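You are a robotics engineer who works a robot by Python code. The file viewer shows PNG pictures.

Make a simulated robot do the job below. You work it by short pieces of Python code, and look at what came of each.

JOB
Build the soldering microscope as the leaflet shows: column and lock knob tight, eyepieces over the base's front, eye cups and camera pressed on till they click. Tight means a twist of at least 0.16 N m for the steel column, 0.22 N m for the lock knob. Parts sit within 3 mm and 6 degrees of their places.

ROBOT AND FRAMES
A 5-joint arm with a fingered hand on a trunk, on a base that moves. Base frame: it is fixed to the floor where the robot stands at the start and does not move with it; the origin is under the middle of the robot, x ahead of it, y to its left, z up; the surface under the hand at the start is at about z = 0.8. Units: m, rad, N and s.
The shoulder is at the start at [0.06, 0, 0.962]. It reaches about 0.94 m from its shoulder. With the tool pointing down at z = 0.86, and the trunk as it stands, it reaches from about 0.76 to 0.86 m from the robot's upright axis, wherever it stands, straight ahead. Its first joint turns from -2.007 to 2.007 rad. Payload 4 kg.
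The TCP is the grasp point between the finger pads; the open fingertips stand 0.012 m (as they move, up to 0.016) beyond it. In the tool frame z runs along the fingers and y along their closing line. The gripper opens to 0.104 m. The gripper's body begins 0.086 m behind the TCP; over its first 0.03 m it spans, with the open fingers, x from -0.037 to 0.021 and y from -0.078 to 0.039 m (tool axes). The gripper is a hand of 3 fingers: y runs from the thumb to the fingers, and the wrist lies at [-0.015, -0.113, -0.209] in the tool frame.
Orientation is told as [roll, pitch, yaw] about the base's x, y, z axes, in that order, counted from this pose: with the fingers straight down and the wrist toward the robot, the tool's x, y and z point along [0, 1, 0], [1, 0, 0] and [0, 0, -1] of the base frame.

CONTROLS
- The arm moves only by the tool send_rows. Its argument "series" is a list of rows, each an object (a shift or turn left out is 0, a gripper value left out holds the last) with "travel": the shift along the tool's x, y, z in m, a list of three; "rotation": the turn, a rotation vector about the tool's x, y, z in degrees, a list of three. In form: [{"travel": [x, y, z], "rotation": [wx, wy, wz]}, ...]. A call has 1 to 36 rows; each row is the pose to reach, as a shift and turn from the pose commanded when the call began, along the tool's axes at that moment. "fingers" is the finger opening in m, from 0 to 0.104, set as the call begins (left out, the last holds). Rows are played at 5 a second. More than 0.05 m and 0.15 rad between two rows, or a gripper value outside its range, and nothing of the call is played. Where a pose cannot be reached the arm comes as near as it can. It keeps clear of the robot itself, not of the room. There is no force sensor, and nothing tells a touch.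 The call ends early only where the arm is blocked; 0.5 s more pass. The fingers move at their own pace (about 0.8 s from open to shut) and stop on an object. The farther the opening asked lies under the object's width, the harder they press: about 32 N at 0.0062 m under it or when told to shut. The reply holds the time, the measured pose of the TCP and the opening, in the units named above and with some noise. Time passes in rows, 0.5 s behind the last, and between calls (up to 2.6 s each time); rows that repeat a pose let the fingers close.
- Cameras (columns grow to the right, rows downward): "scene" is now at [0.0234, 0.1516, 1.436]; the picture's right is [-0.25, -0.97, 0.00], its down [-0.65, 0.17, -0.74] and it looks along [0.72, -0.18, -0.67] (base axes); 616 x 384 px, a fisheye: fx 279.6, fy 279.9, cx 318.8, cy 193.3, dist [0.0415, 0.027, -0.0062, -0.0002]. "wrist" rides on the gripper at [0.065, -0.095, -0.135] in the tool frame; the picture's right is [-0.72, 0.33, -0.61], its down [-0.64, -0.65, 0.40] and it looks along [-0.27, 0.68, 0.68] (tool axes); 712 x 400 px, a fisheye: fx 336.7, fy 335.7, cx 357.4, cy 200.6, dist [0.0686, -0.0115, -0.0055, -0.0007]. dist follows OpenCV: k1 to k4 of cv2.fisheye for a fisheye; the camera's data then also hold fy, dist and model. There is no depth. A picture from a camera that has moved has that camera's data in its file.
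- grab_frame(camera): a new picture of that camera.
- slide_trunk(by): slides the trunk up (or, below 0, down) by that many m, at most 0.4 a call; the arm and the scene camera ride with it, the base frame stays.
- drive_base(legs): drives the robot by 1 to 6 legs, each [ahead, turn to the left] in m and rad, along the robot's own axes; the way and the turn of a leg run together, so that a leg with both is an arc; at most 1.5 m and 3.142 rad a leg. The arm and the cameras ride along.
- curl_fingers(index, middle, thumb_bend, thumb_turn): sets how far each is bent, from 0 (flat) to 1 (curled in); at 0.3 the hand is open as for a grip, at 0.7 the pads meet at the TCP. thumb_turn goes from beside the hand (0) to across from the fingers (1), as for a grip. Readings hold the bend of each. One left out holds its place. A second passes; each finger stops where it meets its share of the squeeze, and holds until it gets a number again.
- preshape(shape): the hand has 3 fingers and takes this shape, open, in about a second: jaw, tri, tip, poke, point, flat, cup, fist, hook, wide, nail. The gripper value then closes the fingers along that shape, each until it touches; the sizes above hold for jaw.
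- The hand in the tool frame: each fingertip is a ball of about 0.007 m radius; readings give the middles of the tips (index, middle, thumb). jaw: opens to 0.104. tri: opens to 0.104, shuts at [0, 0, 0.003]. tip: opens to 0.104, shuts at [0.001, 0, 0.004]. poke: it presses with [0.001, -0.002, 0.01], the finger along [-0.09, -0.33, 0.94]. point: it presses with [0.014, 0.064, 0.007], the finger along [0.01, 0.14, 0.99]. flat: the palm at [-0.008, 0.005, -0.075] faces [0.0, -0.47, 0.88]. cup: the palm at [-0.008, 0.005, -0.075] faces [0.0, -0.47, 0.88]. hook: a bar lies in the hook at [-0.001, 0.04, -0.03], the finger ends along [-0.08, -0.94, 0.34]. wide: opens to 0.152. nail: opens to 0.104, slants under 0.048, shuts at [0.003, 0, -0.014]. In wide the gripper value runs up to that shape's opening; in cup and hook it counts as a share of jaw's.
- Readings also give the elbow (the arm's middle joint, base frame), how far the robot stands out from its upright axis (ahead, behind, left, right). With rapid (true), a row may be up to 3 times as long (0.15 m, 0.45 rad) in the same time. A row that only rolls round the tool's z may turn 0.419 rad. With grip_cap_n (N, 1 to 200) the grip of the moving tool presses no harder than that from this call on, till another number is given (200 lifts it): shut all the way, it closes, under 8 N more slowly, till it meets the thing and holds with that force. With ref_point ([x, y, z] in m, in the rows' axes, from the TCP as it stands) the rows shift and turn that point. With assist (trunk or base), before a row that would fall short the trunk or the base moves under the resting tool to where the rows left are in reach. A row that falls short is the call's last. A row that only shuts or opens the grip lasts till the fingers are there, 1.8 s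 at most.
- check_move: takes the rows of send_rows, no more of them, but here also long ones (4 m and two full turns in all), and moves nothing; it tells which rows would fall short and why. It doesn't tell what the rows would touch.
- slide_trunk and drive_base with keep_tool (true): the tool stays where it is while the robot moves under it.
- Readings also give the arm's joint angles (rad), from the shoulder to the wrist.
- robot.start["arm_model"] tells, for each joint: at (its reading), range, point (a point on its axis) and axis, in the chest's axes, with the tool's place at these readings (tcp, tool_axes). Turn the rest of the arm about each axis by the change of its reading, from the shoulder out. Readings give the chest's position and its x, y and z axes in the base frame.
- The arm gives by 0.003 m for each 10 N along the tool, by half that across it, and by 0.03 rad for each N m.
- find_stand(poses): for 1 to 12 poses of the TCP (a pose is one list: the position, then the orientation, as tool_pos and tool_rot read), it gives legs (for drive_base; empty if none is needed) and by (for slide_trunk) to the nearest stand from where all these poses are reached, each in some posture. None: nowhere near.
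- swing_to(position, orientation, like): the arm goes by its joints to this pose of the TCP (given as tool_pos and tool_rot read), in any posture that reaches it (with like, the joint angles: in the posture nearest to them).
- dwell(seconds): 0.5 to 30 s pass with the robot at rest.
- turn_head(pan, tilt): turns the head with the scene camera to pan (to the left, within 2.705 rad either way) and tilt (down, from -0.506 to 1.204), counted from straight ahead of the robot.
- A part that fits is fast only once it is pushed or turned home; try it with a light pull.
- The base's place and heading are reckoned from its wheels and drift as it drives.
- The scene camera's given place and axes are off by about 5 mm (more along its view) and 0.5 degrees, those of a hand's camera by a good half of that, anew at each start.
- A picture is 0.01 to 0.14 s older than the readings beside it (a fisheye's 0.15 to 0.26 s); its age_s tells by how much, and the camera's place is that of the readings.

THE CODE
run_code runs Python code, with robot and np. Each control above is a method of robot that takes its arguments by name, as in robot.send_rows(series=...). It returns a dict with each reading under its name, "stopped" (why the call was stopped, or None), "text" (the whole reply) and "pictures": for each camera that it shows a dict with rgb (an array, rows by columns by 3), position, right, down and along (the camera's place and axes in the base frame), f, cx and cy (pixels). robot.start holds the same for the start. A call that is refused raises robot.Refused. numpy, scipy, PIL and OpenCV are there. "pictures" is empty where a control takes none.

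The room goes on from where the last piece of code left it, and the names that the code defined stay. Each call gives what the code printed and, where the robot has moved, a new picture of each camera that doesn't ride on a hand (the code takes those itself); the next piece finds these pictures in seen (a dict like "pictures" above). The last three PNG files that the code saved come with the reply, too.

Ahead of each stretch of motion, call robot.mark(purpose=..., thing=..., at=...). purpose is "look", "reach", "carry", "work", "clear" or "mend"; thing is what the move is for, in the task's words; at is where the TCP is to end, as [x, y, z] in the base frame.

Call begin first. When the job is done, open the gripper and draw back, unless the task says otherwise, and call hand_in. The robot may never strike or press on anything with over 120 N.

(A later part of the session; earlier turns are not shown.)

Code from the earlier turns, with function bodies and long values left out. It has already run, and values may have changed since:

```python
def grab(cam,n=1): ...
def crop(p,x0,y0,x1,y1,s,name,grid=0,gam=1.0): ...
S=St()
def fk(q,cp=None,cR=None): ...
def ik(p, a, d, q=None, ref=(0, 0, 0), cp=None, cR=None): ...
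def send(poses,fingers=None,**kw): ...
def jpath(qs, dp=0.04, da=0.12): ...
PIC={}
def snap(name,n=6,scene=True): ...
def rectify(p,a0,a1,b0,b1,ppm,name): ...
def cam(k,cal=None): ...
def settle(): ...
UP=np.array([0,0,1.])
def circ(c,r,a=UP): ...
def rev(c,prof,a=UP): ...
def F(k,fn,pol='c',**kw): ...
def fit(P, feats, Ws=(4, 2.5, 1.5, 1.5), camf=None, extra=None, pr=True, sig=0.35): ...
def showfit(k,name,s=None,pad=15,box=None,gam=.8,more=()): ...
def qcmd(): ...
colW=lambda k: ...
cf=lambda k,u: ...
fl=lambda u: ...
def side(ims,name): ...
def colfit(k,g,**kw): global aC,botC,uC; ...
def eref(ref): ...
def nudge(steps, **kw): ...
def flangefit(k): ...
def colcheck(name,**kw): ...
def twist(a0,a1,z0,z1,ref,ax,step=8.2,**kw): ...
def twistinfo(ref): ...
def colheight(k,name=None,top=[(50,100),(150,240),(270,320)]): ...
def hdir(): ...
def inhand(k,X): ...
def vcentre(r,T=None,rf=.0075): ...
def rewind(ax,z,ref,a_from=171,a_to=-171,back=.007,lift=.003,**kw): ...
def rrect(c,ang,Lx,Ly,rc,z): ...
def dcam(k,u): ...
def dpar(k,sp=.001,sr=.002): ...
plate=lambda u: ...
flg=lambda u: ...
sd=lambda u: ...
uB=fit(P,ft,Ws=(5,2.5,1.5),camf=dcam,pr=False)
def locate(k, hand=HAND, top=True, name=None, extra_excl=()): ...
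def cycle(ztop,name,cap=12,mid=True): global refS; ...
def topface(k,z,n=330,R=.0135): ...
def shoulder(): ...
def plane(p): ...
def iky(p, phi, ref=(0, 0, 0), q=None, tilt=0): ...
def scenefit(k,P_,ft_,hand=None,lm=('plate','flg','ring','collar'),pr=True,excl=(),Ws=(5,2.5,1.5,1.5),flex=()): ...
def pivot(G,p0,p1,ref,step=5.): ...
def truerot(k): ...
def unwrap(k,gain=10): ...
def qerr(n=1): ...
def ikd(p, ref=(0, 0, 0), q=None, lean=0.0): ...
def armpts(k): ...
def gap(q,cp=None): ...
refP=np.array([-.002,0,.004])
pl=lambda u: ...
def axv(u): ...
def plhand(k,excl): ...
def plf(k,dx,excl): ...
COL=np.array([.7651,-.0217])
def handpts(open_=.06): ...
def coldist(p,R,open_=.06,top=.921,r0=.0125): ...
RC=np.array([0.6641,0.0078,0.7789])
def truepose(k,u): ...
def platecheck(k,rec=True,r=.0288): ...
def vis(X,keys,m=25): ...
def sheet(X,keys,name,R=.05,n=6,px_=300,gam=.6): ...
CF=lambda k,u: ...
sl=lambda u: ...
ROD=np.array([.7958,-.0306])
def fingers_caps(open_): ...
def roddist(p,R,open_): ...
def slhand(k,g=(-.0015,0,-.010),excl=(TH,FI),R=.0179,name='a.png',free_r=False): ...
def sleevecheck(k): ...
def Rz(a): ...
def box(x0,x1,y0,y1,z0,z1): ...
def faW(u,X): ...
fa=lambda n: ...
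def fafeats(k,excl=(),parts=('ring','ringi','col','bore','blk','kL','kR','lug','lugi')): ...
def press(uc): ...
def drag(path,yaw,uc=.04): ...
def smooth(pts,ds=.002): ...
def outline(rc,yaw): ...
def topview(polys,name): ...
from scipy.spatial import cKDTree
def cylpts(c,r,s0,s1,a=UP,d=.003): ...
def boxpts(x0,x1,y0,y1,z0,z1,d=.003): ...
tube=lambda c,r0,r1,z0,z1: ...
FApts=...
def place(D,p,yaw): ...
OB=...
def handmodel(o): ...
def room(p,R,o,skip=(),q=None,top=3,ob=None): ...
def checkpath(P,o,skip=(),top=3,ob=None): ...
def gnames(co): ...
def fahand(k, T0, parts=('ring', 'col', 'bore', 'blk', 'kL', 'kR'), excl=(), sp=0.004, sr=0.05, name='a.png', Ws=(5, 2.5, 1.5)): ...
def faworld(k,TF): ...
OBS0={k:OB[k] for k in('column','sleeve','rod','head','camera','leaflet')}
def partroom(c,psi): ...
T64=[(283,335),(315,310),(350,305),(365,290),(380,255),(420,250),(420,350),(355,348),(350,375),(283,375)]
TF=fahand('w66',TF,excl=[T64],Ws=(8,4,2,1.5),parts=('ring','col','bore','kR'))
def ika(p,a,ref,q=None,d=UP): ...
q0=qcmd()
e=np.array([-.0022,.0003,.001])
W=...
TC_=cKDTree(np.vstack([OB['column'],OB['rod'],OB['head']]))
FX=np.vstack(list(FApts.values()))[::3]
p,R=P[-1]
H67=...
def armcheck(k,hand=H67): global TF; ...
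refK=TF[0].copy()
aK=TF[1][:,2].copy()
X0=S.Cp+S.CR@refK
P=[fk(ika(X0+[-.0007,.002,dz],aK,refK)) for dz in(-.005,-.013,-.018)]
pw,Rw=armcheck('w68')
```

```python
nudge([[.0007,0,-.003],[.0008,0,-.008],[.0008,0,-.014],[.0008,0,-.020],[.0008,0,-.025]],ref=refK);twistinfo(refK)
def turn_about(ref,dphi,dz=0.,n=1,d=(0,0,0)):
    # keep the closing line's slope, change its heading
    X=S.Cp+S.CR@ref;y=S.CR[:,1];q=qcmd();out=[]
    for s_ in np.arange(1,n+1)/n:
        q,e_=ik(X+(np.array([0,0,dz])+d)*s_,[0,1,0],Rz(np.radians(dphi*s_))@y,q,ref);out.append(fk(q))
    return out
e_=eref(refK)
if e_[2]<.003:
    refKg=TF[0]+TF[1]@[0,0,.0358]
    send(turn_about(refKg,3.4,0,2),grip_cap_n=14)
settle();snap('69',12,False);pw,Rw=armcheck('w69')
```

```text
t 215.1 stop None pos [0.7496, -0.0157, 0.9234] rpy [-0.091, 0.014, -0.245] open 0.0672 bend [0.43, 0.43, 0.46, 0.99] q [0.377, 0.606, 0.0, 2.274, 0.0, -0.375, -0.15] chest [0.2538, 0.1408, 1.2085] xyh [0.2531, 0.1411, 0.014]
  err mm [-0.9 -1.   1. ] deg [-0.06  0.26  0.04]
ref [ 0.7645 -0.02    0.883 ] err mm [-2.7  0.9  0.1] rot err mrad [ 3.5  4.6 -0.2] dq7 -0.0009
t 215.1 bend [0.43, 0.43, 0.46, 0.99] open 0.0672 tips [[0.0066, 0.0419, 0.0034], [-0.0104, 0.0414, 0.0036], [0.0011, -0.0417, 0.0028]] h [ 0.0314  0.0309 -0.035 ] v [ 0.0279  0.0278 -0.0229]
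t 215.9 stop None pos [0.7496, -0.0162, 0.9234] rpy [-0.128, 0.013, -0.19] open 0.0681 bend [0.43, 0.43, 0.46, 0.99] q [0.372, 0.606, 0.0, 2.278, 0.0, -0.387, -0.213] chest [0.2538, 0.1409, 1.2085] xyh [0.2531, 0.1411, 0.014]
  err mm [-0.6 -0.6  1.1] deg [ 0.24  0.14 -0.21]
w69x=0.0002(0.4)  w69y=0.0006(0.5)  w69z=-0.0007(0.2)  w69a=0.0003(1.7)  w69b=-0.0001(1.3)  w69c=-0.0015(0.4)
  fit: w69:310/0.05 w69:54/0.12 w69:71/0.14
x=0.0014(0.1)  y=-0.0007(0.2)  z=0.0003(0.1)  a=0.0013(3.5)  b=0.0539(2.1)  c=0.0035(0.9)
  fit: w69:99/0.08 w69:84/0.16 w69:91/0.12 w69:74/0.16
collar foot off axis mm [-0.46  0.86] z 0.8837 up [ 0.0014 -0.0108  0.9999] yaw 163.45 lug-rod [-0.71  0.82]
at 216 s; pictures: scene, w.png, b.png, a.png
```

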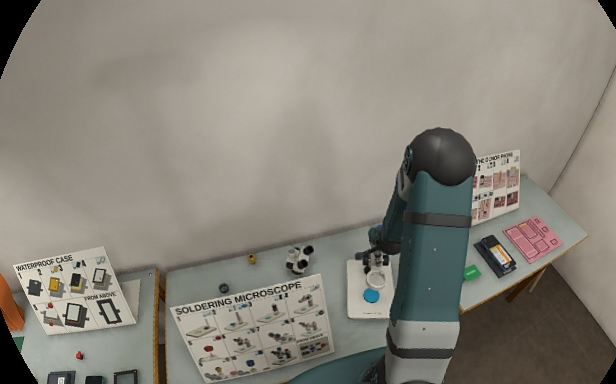

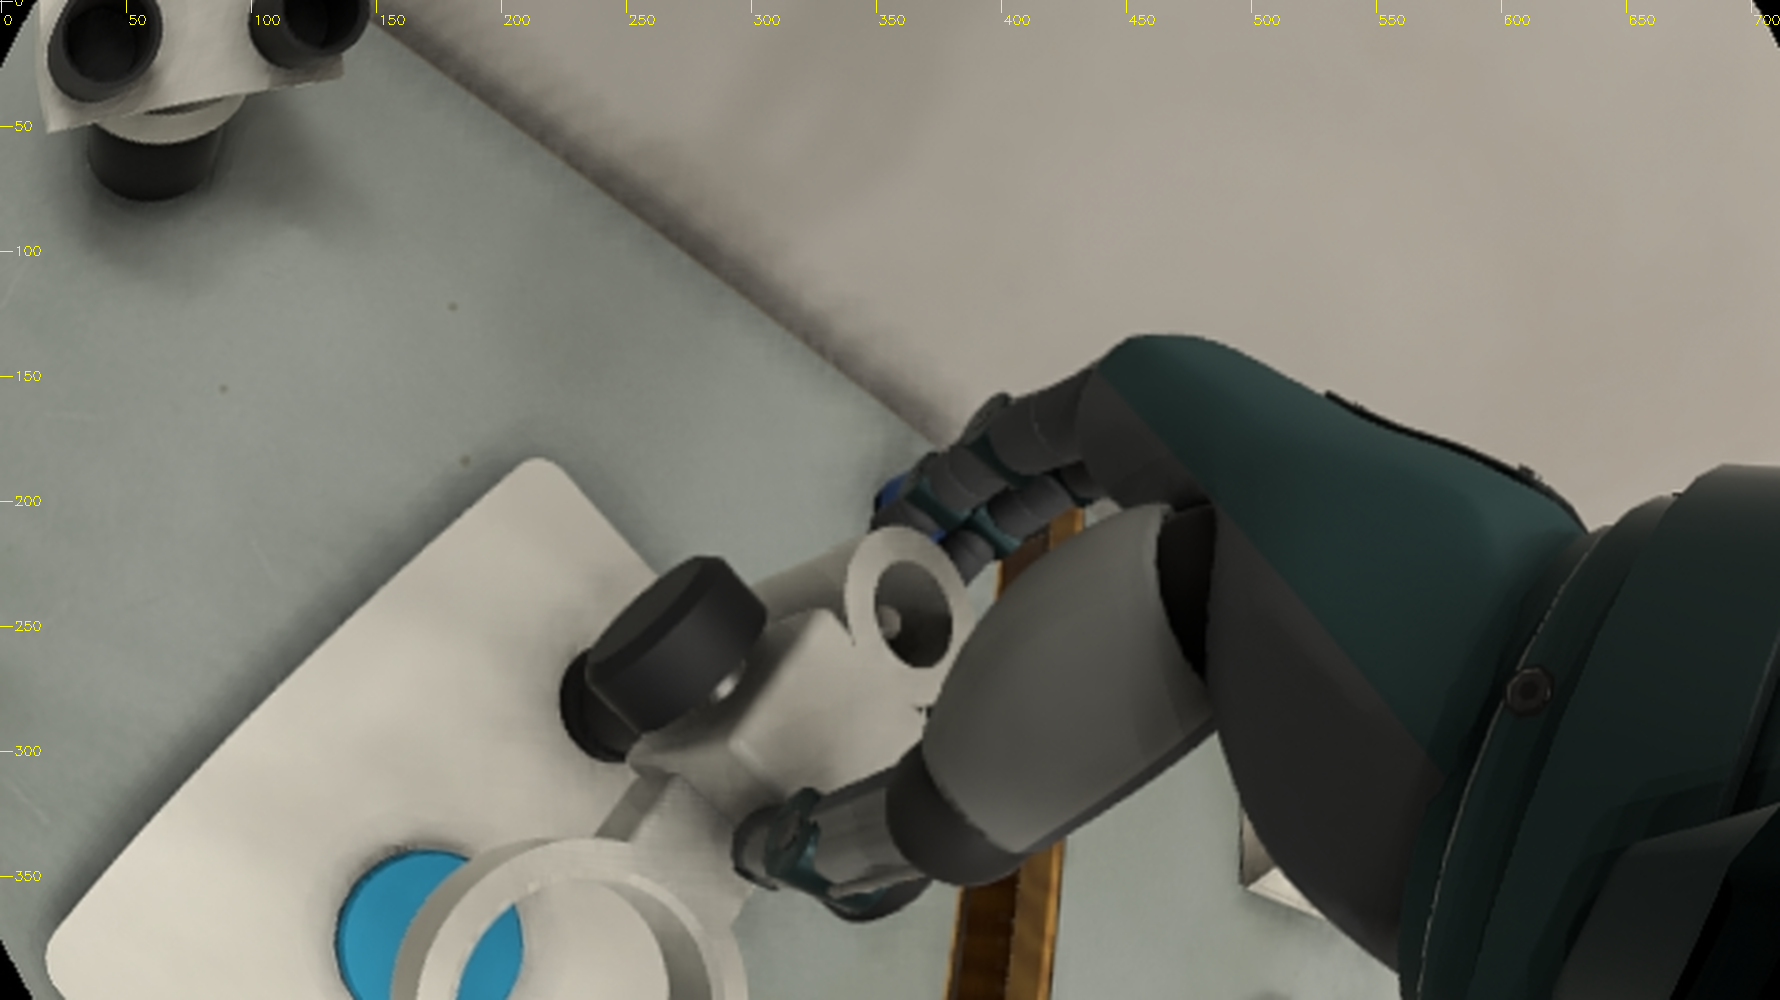

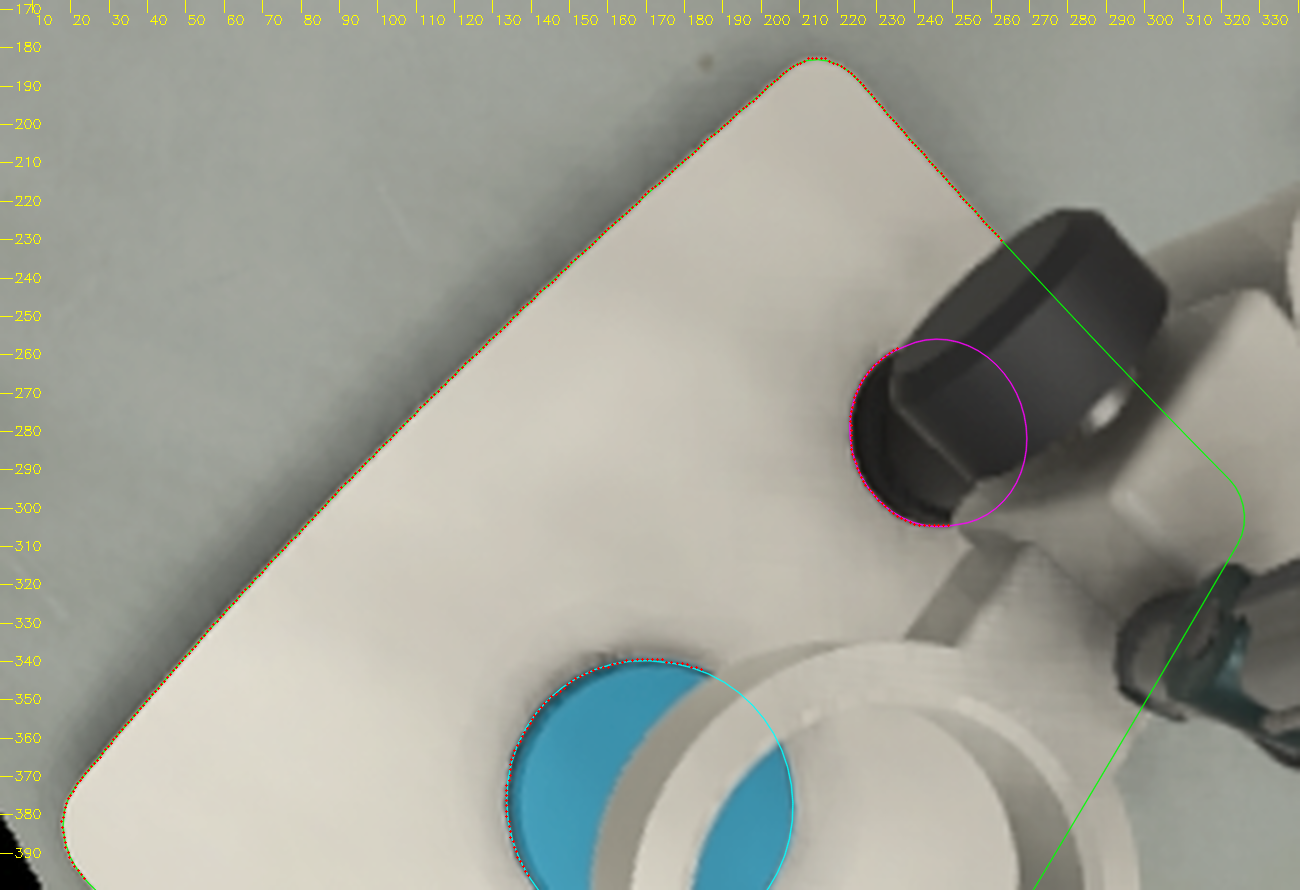

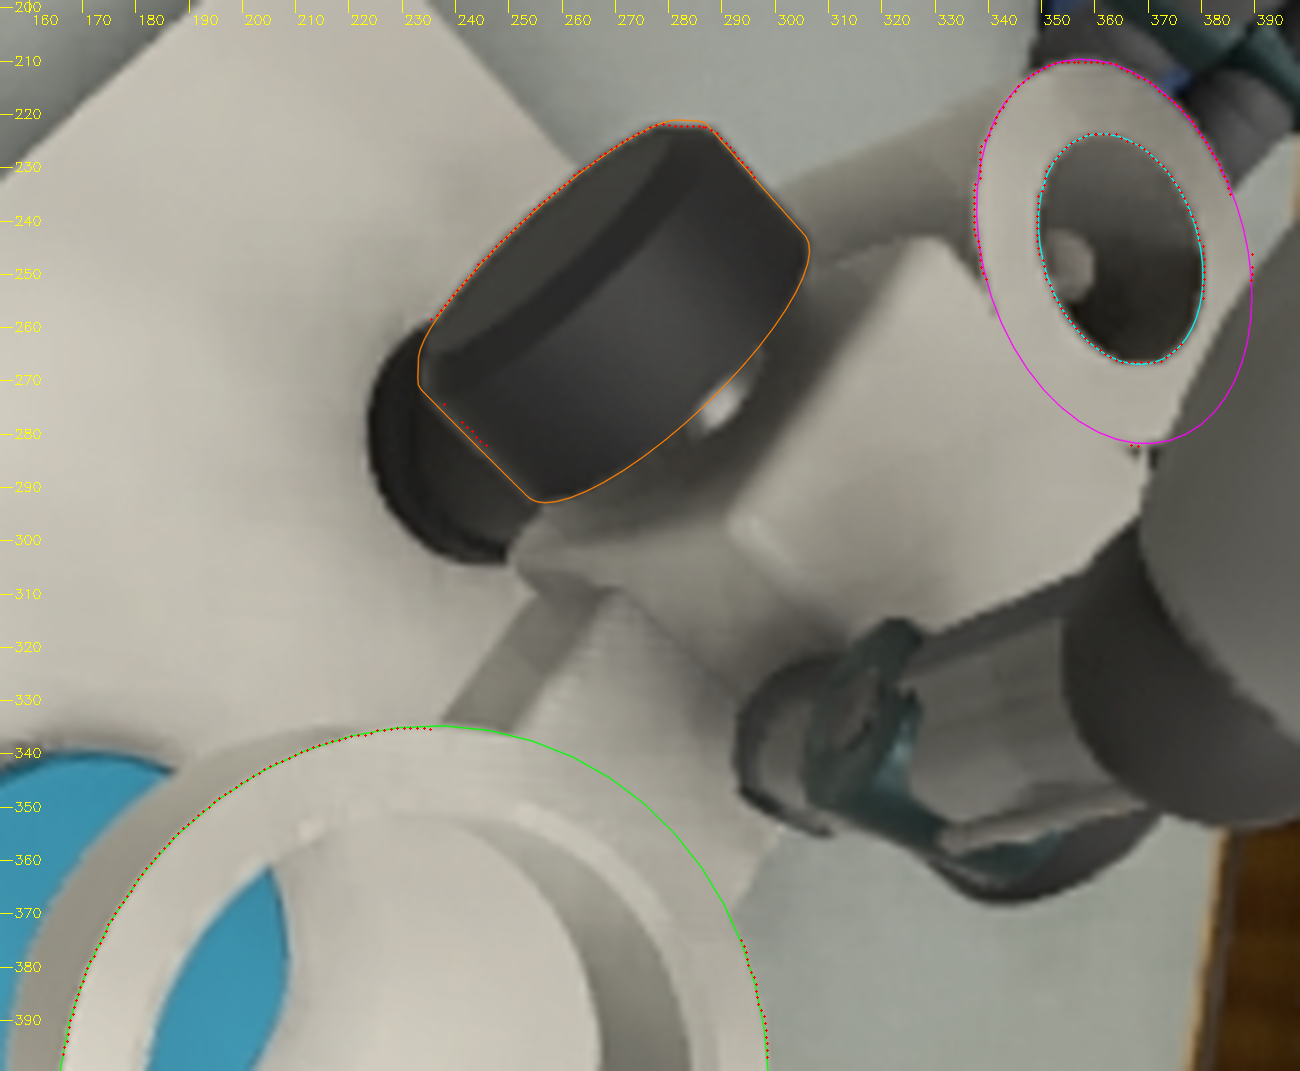

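```python
refK=TF[0].copy()
nudge([[0,0,-.003],[0,0,-.006],[0,0,-.010],[0,0,-.015],[0,0,-.020],[0,0,-.0235]],ref=refK);twistinfo(refK)
settle();snap('70',12,False);pw,Rw=armcheck('w70')
```

```text
t 217.9 stop None pos [0.7496, -0.0147, 0.9018] rpy [-0.128, 0.009, -0.19] open 0.0709 bend [0.43, 0.43, 0.44, 0.99] q [0.372, 0.675, 0.0, 2.258, 0.0, -0.44, -0.213] chest [0.2533, 0.1409, 1.2086] xyh [0.2531, 0.1411, 0.014]
  err mm [-0.6  0.9  3. ] deg [ 0.19 -0.08 -0.21]
ref [ 0.7638 -0.0201  0.8617] err mm [-2.7  0.9  2.7] rot err mrad [ 3.6 -2.3 -5. ] dq7 0.0061
t 217.9 bend [0.43, 0.43, 0.44, 0.99] open 0.0709 tips [[0.0065, 0.0418, 0.0039], [-0.0103, 0.0427, 0.0038], [0.0004, -0.0435, 0.003]] h [ 0.031   0.0318 -0.0365] v [ 0.0283  0.0287 -0.0238]
w70x=0.0008(0.4)  w70y=-0.0006(0.4)  w70z=-0.0001(0.2)  w70a=-0.0012(1.7)  w70b=0.0003(1.3)  w70c=0.0008(0.4)
  fit: w70:330/0.05 w70:34/0.15 w70:67/0.16
x=0.0002(0.1)  y=0.0000(0.2)  z=-0.0003(0.1)  a=-0.0049(3.6)  b=0.0027(2.1)  c=-0.0099(0.8)
  fit: w70:95/0.08 w70:91/0.20 w70:86/0.17 w70:79/0.18
collar foot off axis mm [-0.39  0.9 ] z 0.8619 up [-0.0059 -0.0125  0.9999] yaw 164.02 lug-rod [-0.55  1.16]
at 218 s; pictures: scene, w.png, b.png, a.png
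```

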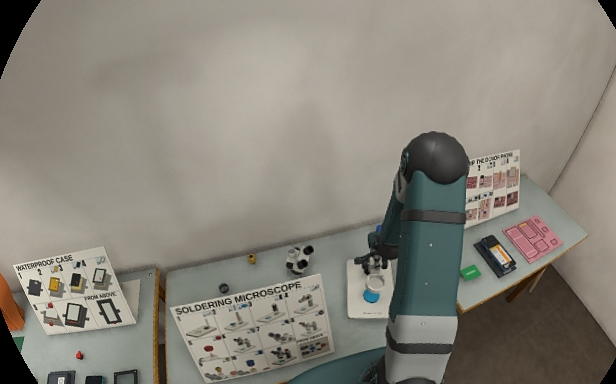

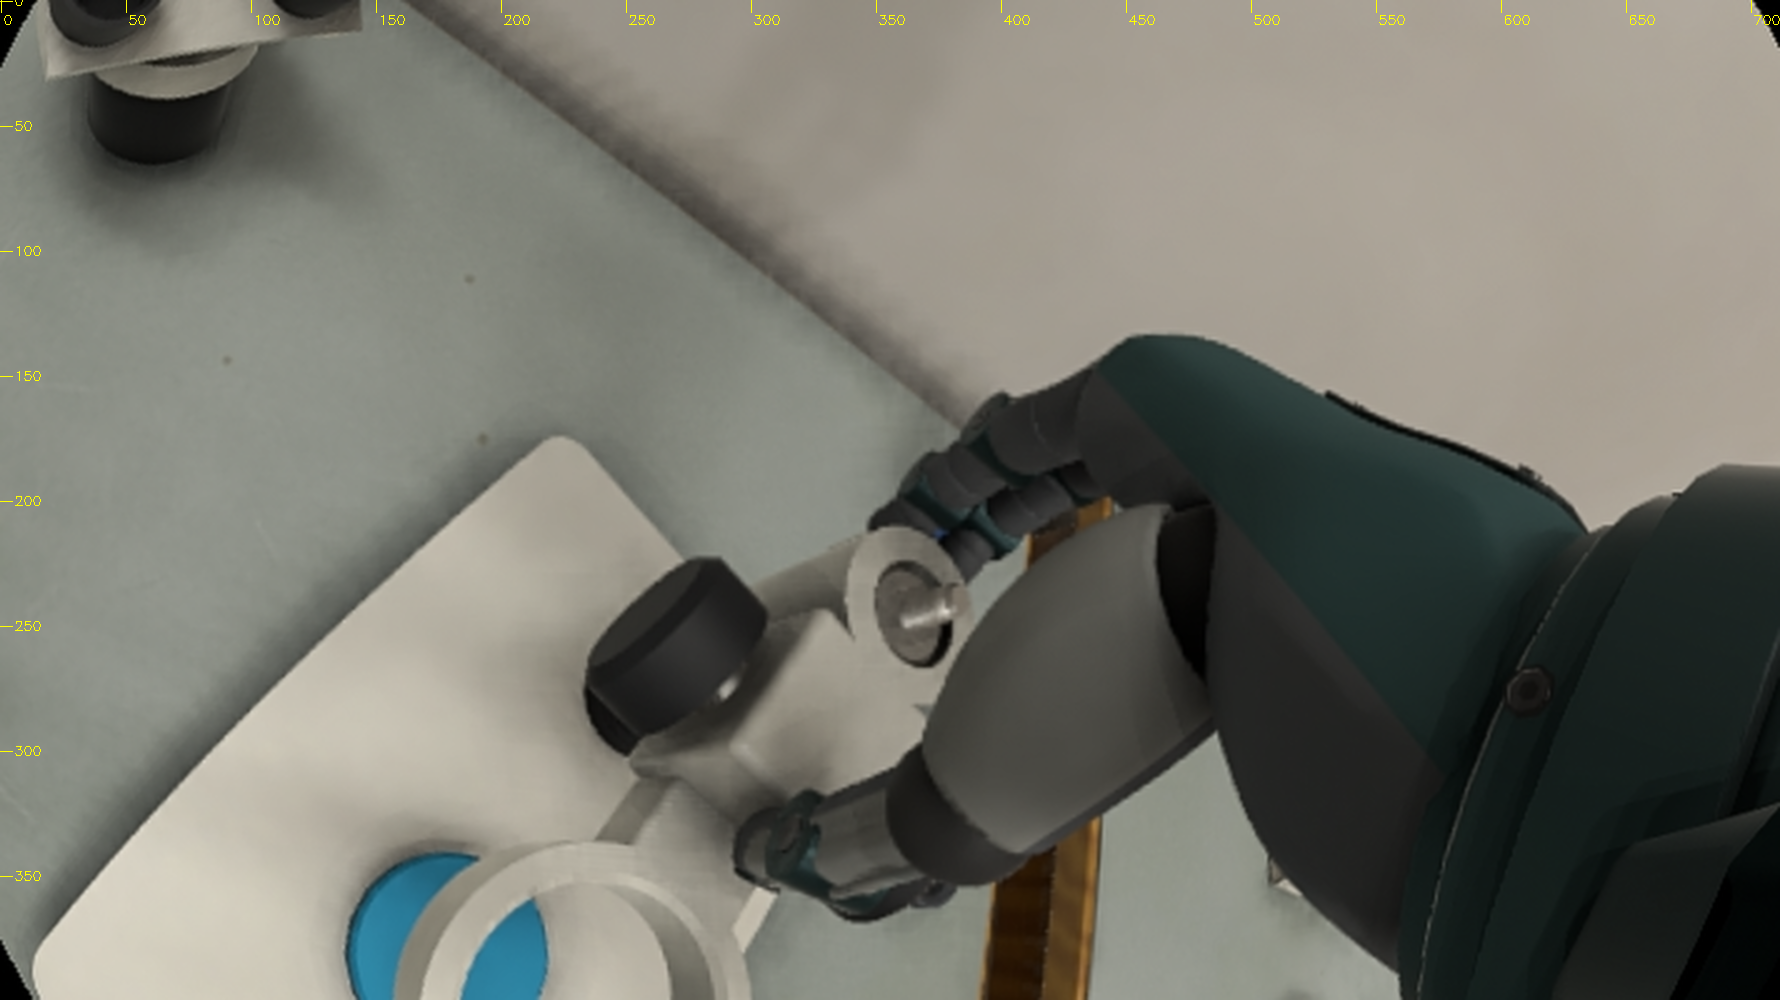

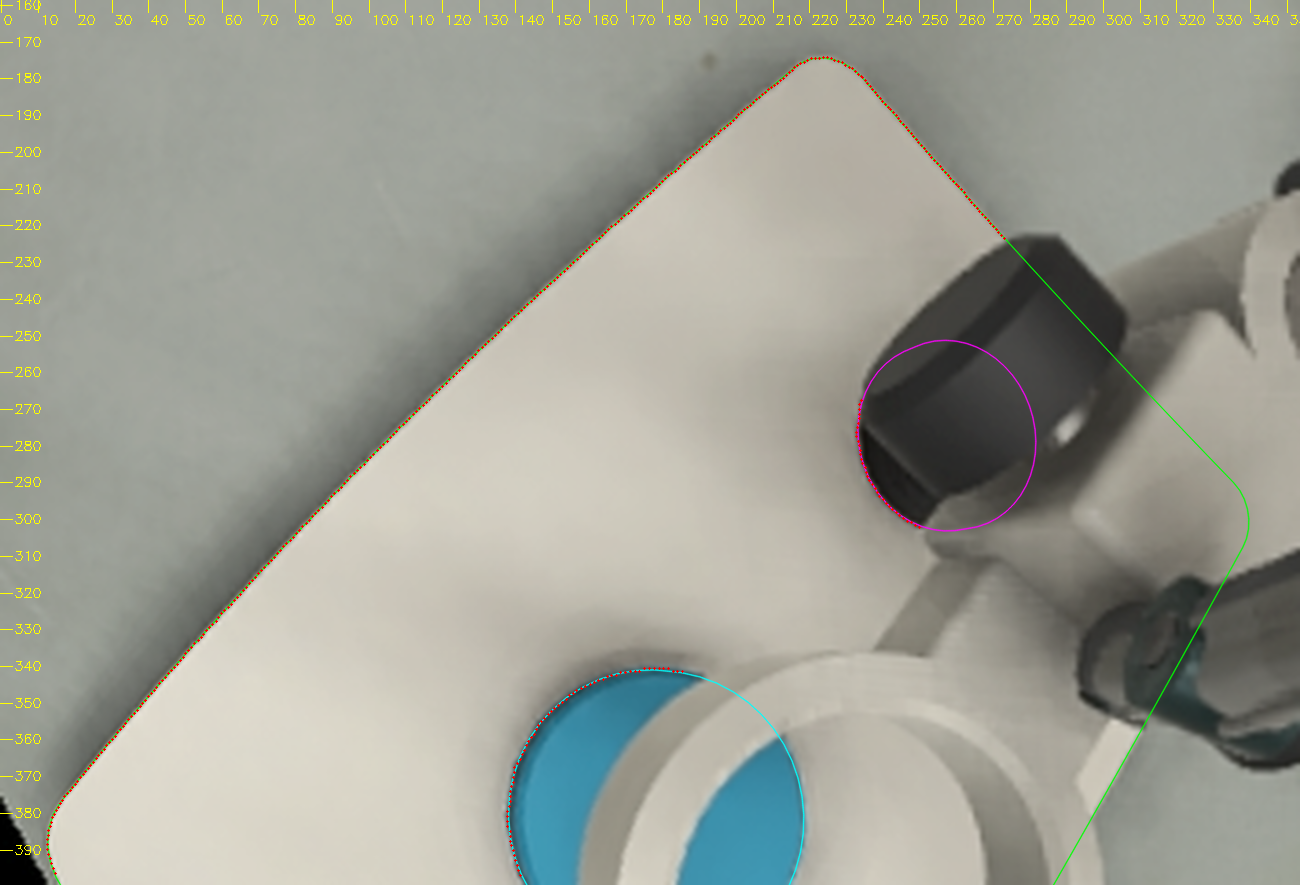

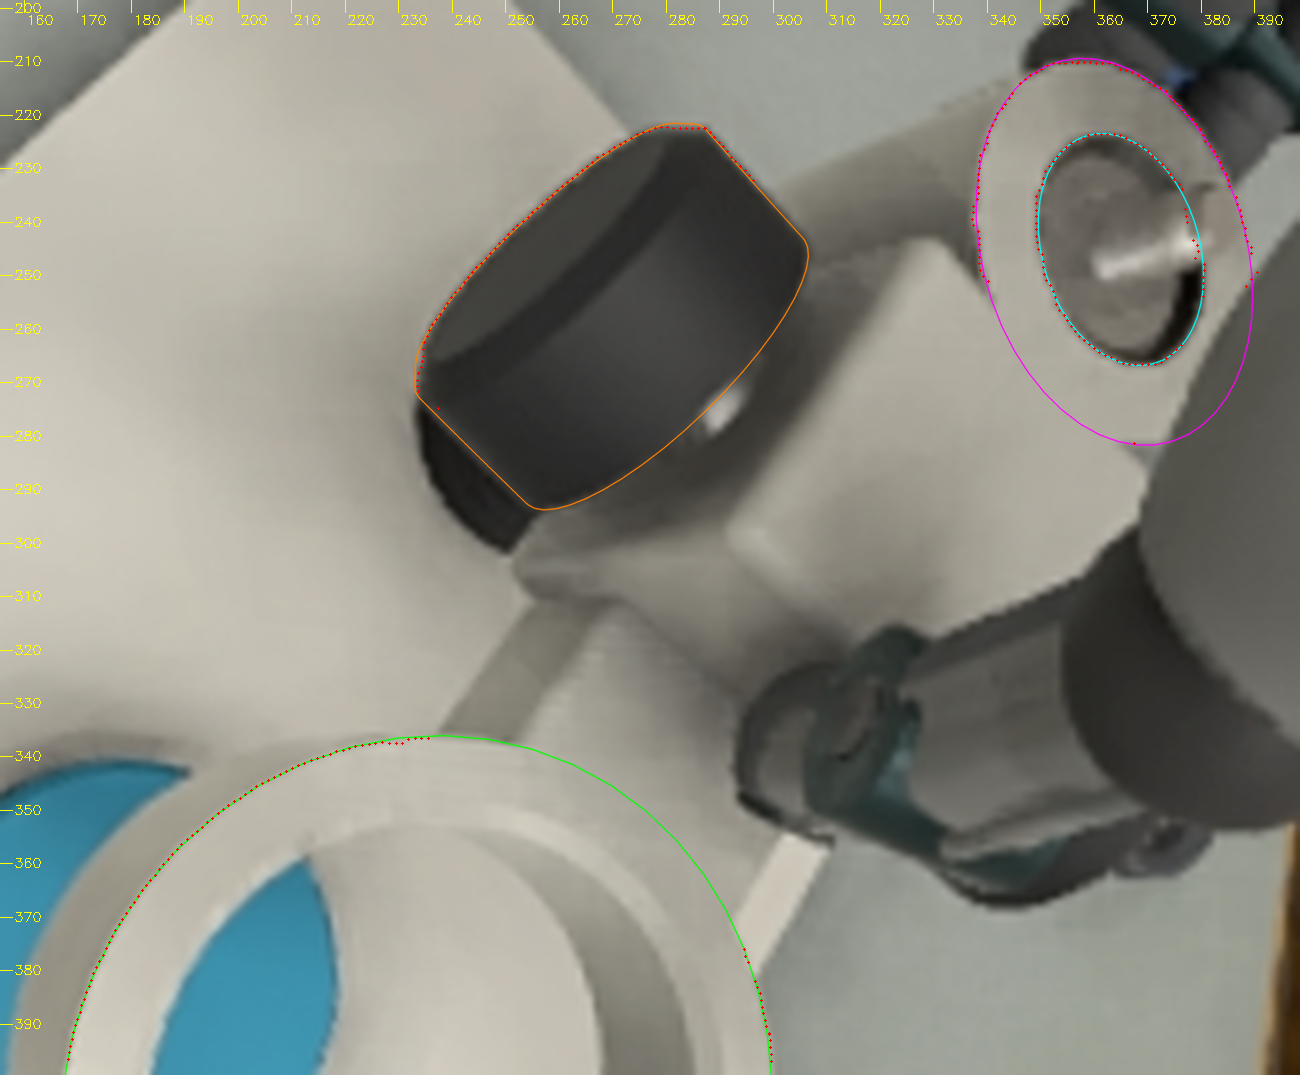

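```python
kn=lambda u:rev([u.x,u.y,0],[(.7605,u.r-u.c),(.7605+u.c,u.r),(u.z-u.c,u.r),(u.z,u.r-u.c)])
ks=('w12','w13','w25','w0')
uKN=fit(dict(x=(.541,.004),y=(-.189,.004),z=(.779,.004),r=(.019,.003),c=(.002,.001)),[F(k,kn,[1,-.7,-.7],thr=6) for k in ks[:3]+('s56',)]+[F(k,lambda u:circ([u.x,u.y,u.z],u.r-u.c),'b',thr=2,W=2) for k in('w25',)],camf=CF)
side([showfit(k,None,12,6) for k in ks[:3]]+[crop(PIC['w0'],40,322,92,374,10,None,10)],'a.png')
rectify(cam('w3b'),.0,.27,.27,.58,7000,'b.png')
```

```text
x=0.5390(0.2)  y=-0.1901(0.1)  z=0.7747(0.4)  r=0.0191(0.1)  c=0.0010(0.2)
  fit: w12:70/0.28 w13:52/0.51 w25:65/0.52 s56:0/0.00 w25:61/0.21
at 218 s; pictures: a.png, b.png
```

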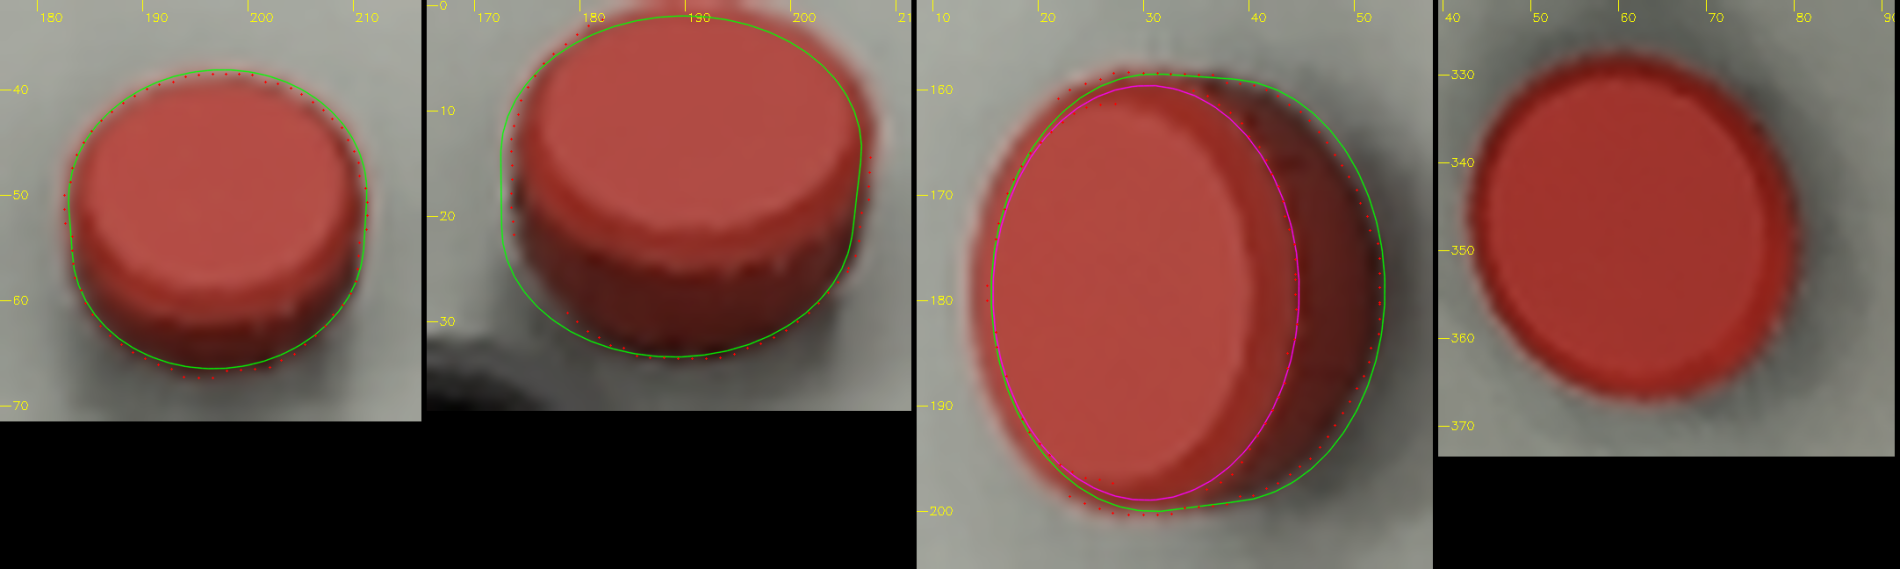

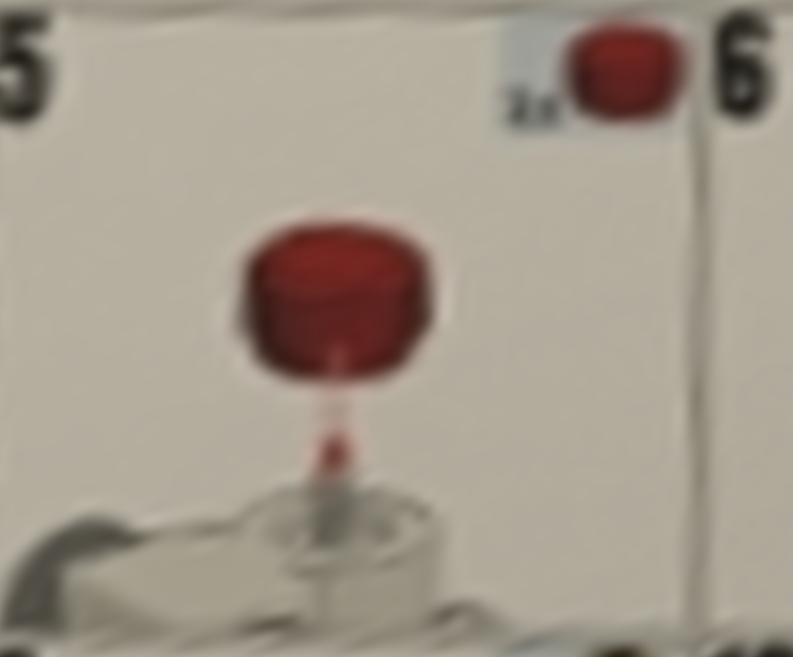

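```python
FAW=place(FApts,np.r_[COL,.862],np.radians(163.9));OBS1={**{k:OBS0[k] for k in('column','sleeve','rod','head','camera','leaflet','base')},**FAW}
KN=np.array([.540,-.190,.781]);q0=qcmd();X0=S.Cp+S.CR@refP;e=np.array([-.0025,.0012,.001])
W=[iky(X0+[0,0,.005],np.radians(9),refP,q0),iky(X0+[0,-.001,.04],np.radians(7),refP,q0),ikd([.715,-.075,.945],refP,q0),ikd([.62,-.155,.90],refP,q0),ikd([.553,-.186,.835],refP,q0),ikd(KN-e+[0,0,.022],refP,q0)]
P=[(S.Cp+[0,0,.0025],S.CR),fk(W[0])]+jpath(W);checkpath(P,.086,ob=OBS1,top=2);print(W[-1].round(2))
robot.mark(purpose='clear',thing='focus arm',at=P[3][0].tolist());send(P[:1],fingers=.086)
robot.mark(purpose='reach',thing='lock knob',at=[.54,-.19,.776]);send(P[1:]);settle();snap('71',12);twistinfo(refP)
```

```text
[ 0.75  -0.016  0.901] block-thumb 2.8 | collar-middle 7.0
[ 0.75  -0.016  0.904] block-thumb 2.9 | collar-middle 7.0
[ 0.751 -0.016  0.922] block-thumb 7.1 | collar-index 10.8
[ 0.746 -0.023  0.944] collar-index 26.7 | column-index 27.1
[ 0.737 -0.041  0.949] block-thumb 32.6 | collar-index 33.9
[ 0.723 -0.065  0.95 ] block-thumb 42.5 | knobs-thumb 46.5
[ 0.697 -0.092  0.943] knobs-thumb 58.9 | ring-thumb 61.2
[ 0.671 -0.114  0.931] ring-thumb 69.9 | knobs-thumb 79.1
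[ 0.644 -0.135  0.917] ring-thumb 86.9 | knobs-thumb 103.9
[ 0.617 -0.157  0.901] ring-thumb 110.8 | base-thumb 126.1
[ 0.592 -0.175  0.881] bench-thumb 109.7 | base-thumb 120.5
[ 0.567 -0.184  0.855] bench-thumb 84.0 | base-thumb 112.4
[ 0.548 -0.187  0.824] bench-index 52.6 | base-thumb 102.5
[ 0.544 -0.19   0.806] bench-index 34.8 | ring-cam 99.3
[ 1.01  0.96  0.    2.31  0.   -0.78 -0.  ]
t 219.1 stop None pos [0.7474, -0.0161, 0.9025] rpy [-0.129, 0.013, -0.193] open 0.0783 bend [0.4, 0.41, 0.4, 0.99] q [0.374, 0.672, 0.0, 2.26, 0.0, -0.435, -0.215] chest [0.2535, 0.1408, 1.2085] xyh [0.2531, 0.1411, 0.014]
  err mm [-2.8 -0.5  1.2] deg [ 0.18  0.15 -0.38]
t 222.2 stop None pos [0.5414, -0.1903, 0.8072] rpy [-0.001, 0.004, -1.005] open 0.0873 bend [0.37, 0.37, 0.36, 0.98] q [1.016, 0.962, 0.0, 2.314, 0.0, -0.778, -0.002] chest [0.2535, 0.1408, 1.2085] xyh [0.2531, 0.1411, 0.014]
  err mm [-2.8 -0.2  1.2] deg [ 0.16  0.17 -0.26]
ref [ 0.539  -0.191   0.8026] err mm [-3.5  0.2  0.6] rot err mrad [ 2.6  3.1 -2.8] dq7 -0.0
t 222.7 bend [0.37, 0.37, 0.36, 0.98] open 0.0873 tips [[0.0058, 0.0504, 0.004], [-0.0111, 0.0505, 0.0041], [0.0002, -0.0511, 0.0026]] h [ 0.0378  0.0379 -0.0424] v [ 0.0335  0.0337 -0.0287]
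at 223 s; pictures: scene, w.png
```

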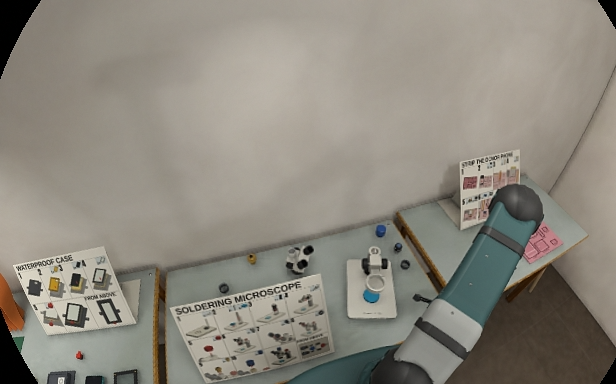

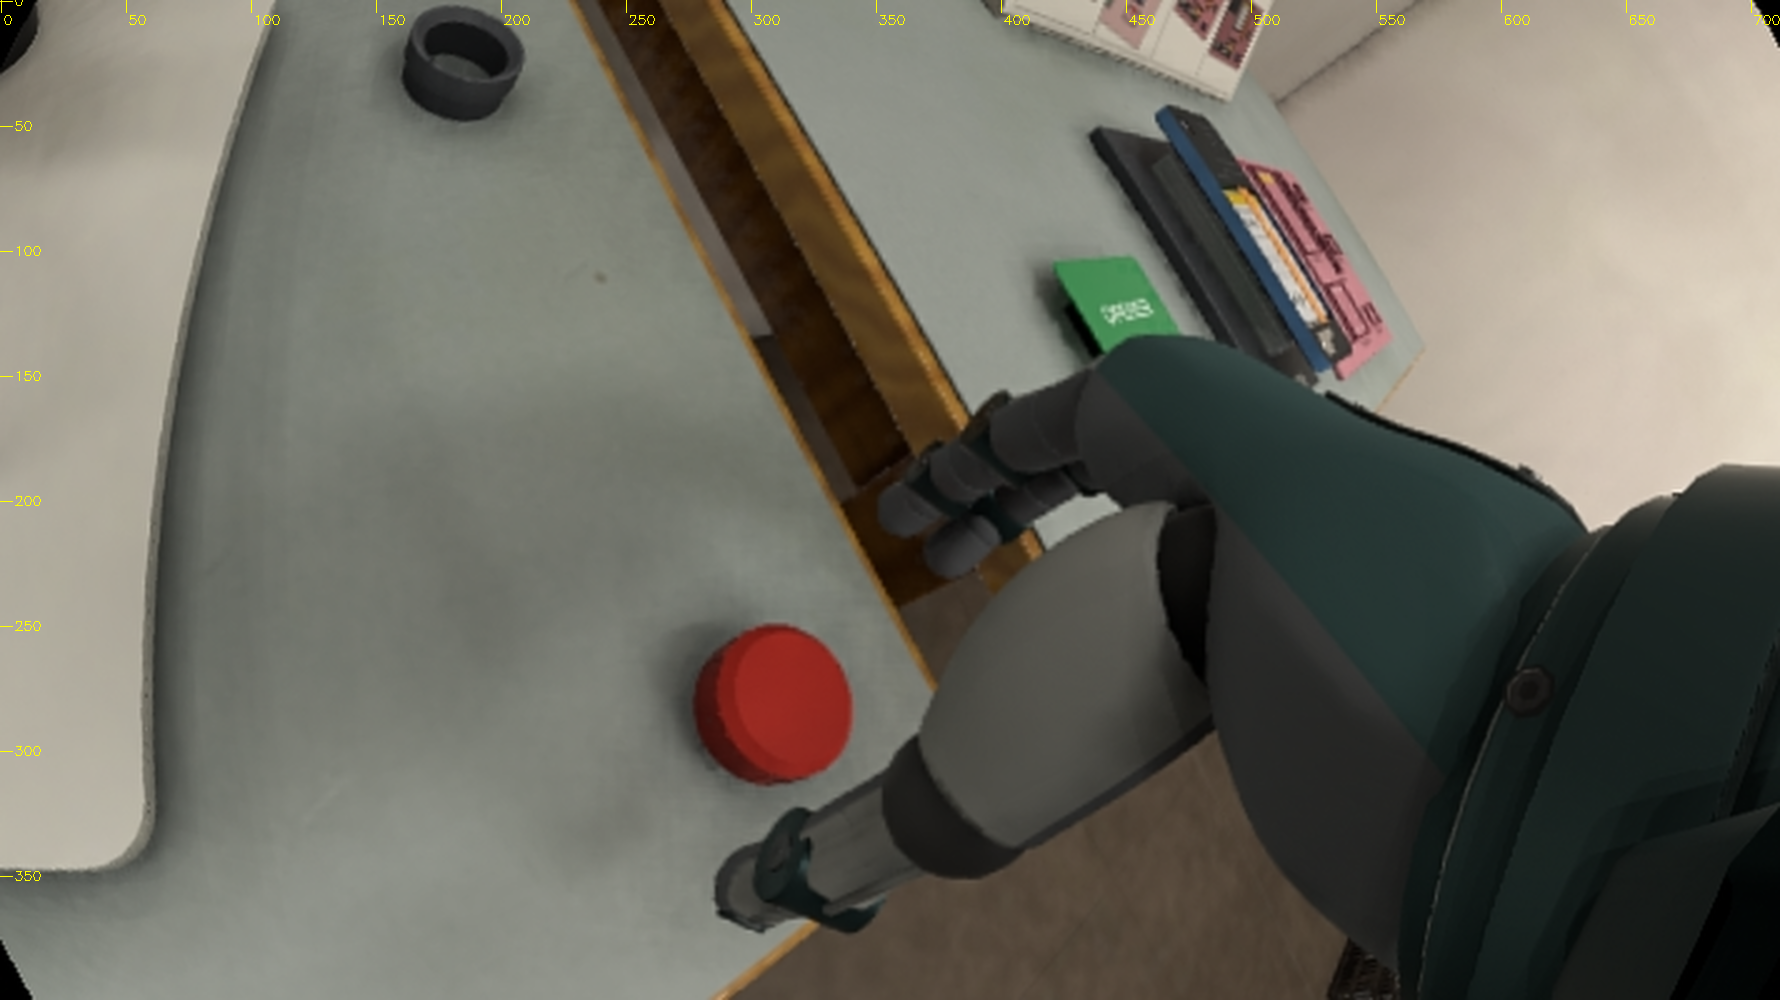

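```python
PIC['w71']['rgb']=grab('wrist',24)['rgb']
kn=lambda u:rev([u.x,u.y,0],[(.7605,u.r-u.c0),(.7605+u.c0,u.r),(u.z-u.c,u.r),(u.z,u.rt)])
ks=('w71','w25','w12')
uKN=fit(dict(x=(.540,.004),y=(-.190,.004),z=(.780,.004),r=(.019,.003),c=(.003,.002),c0=(.002,.002),rt=(.016,.002)),[F(k,kn,[1,-.7,-.7],thr=6) for k in ks]+[F(k,lambda u:circ([u.x,u.y,u.z],u.rt),'b',thr=1.5,W=2,ang=a_) for k,a_ in(('w71',(100,230)),('w25',(-70,70)))],camf=CF)
side([showfit(k,None,13,6) for k in ks[:2]],'a.png')
crop(PIC['w71'],270,242,348,320,16,'b.png',10,.6)
```

```text
x=0.5412(0.0)  y=-0.1892(0.2)  z=0.7803(0.5)  r=0.0193(0.1)  c=0.0034(0.4)  c0=0.0037(0.3)  rt=0.0163(0.2)
  fit: w71:165/0.11 w25:60/0.78 w12:72/0.25 w71:51/0.09 w25:9/0.77
at 223 s; pictures: a.png, b.png
```

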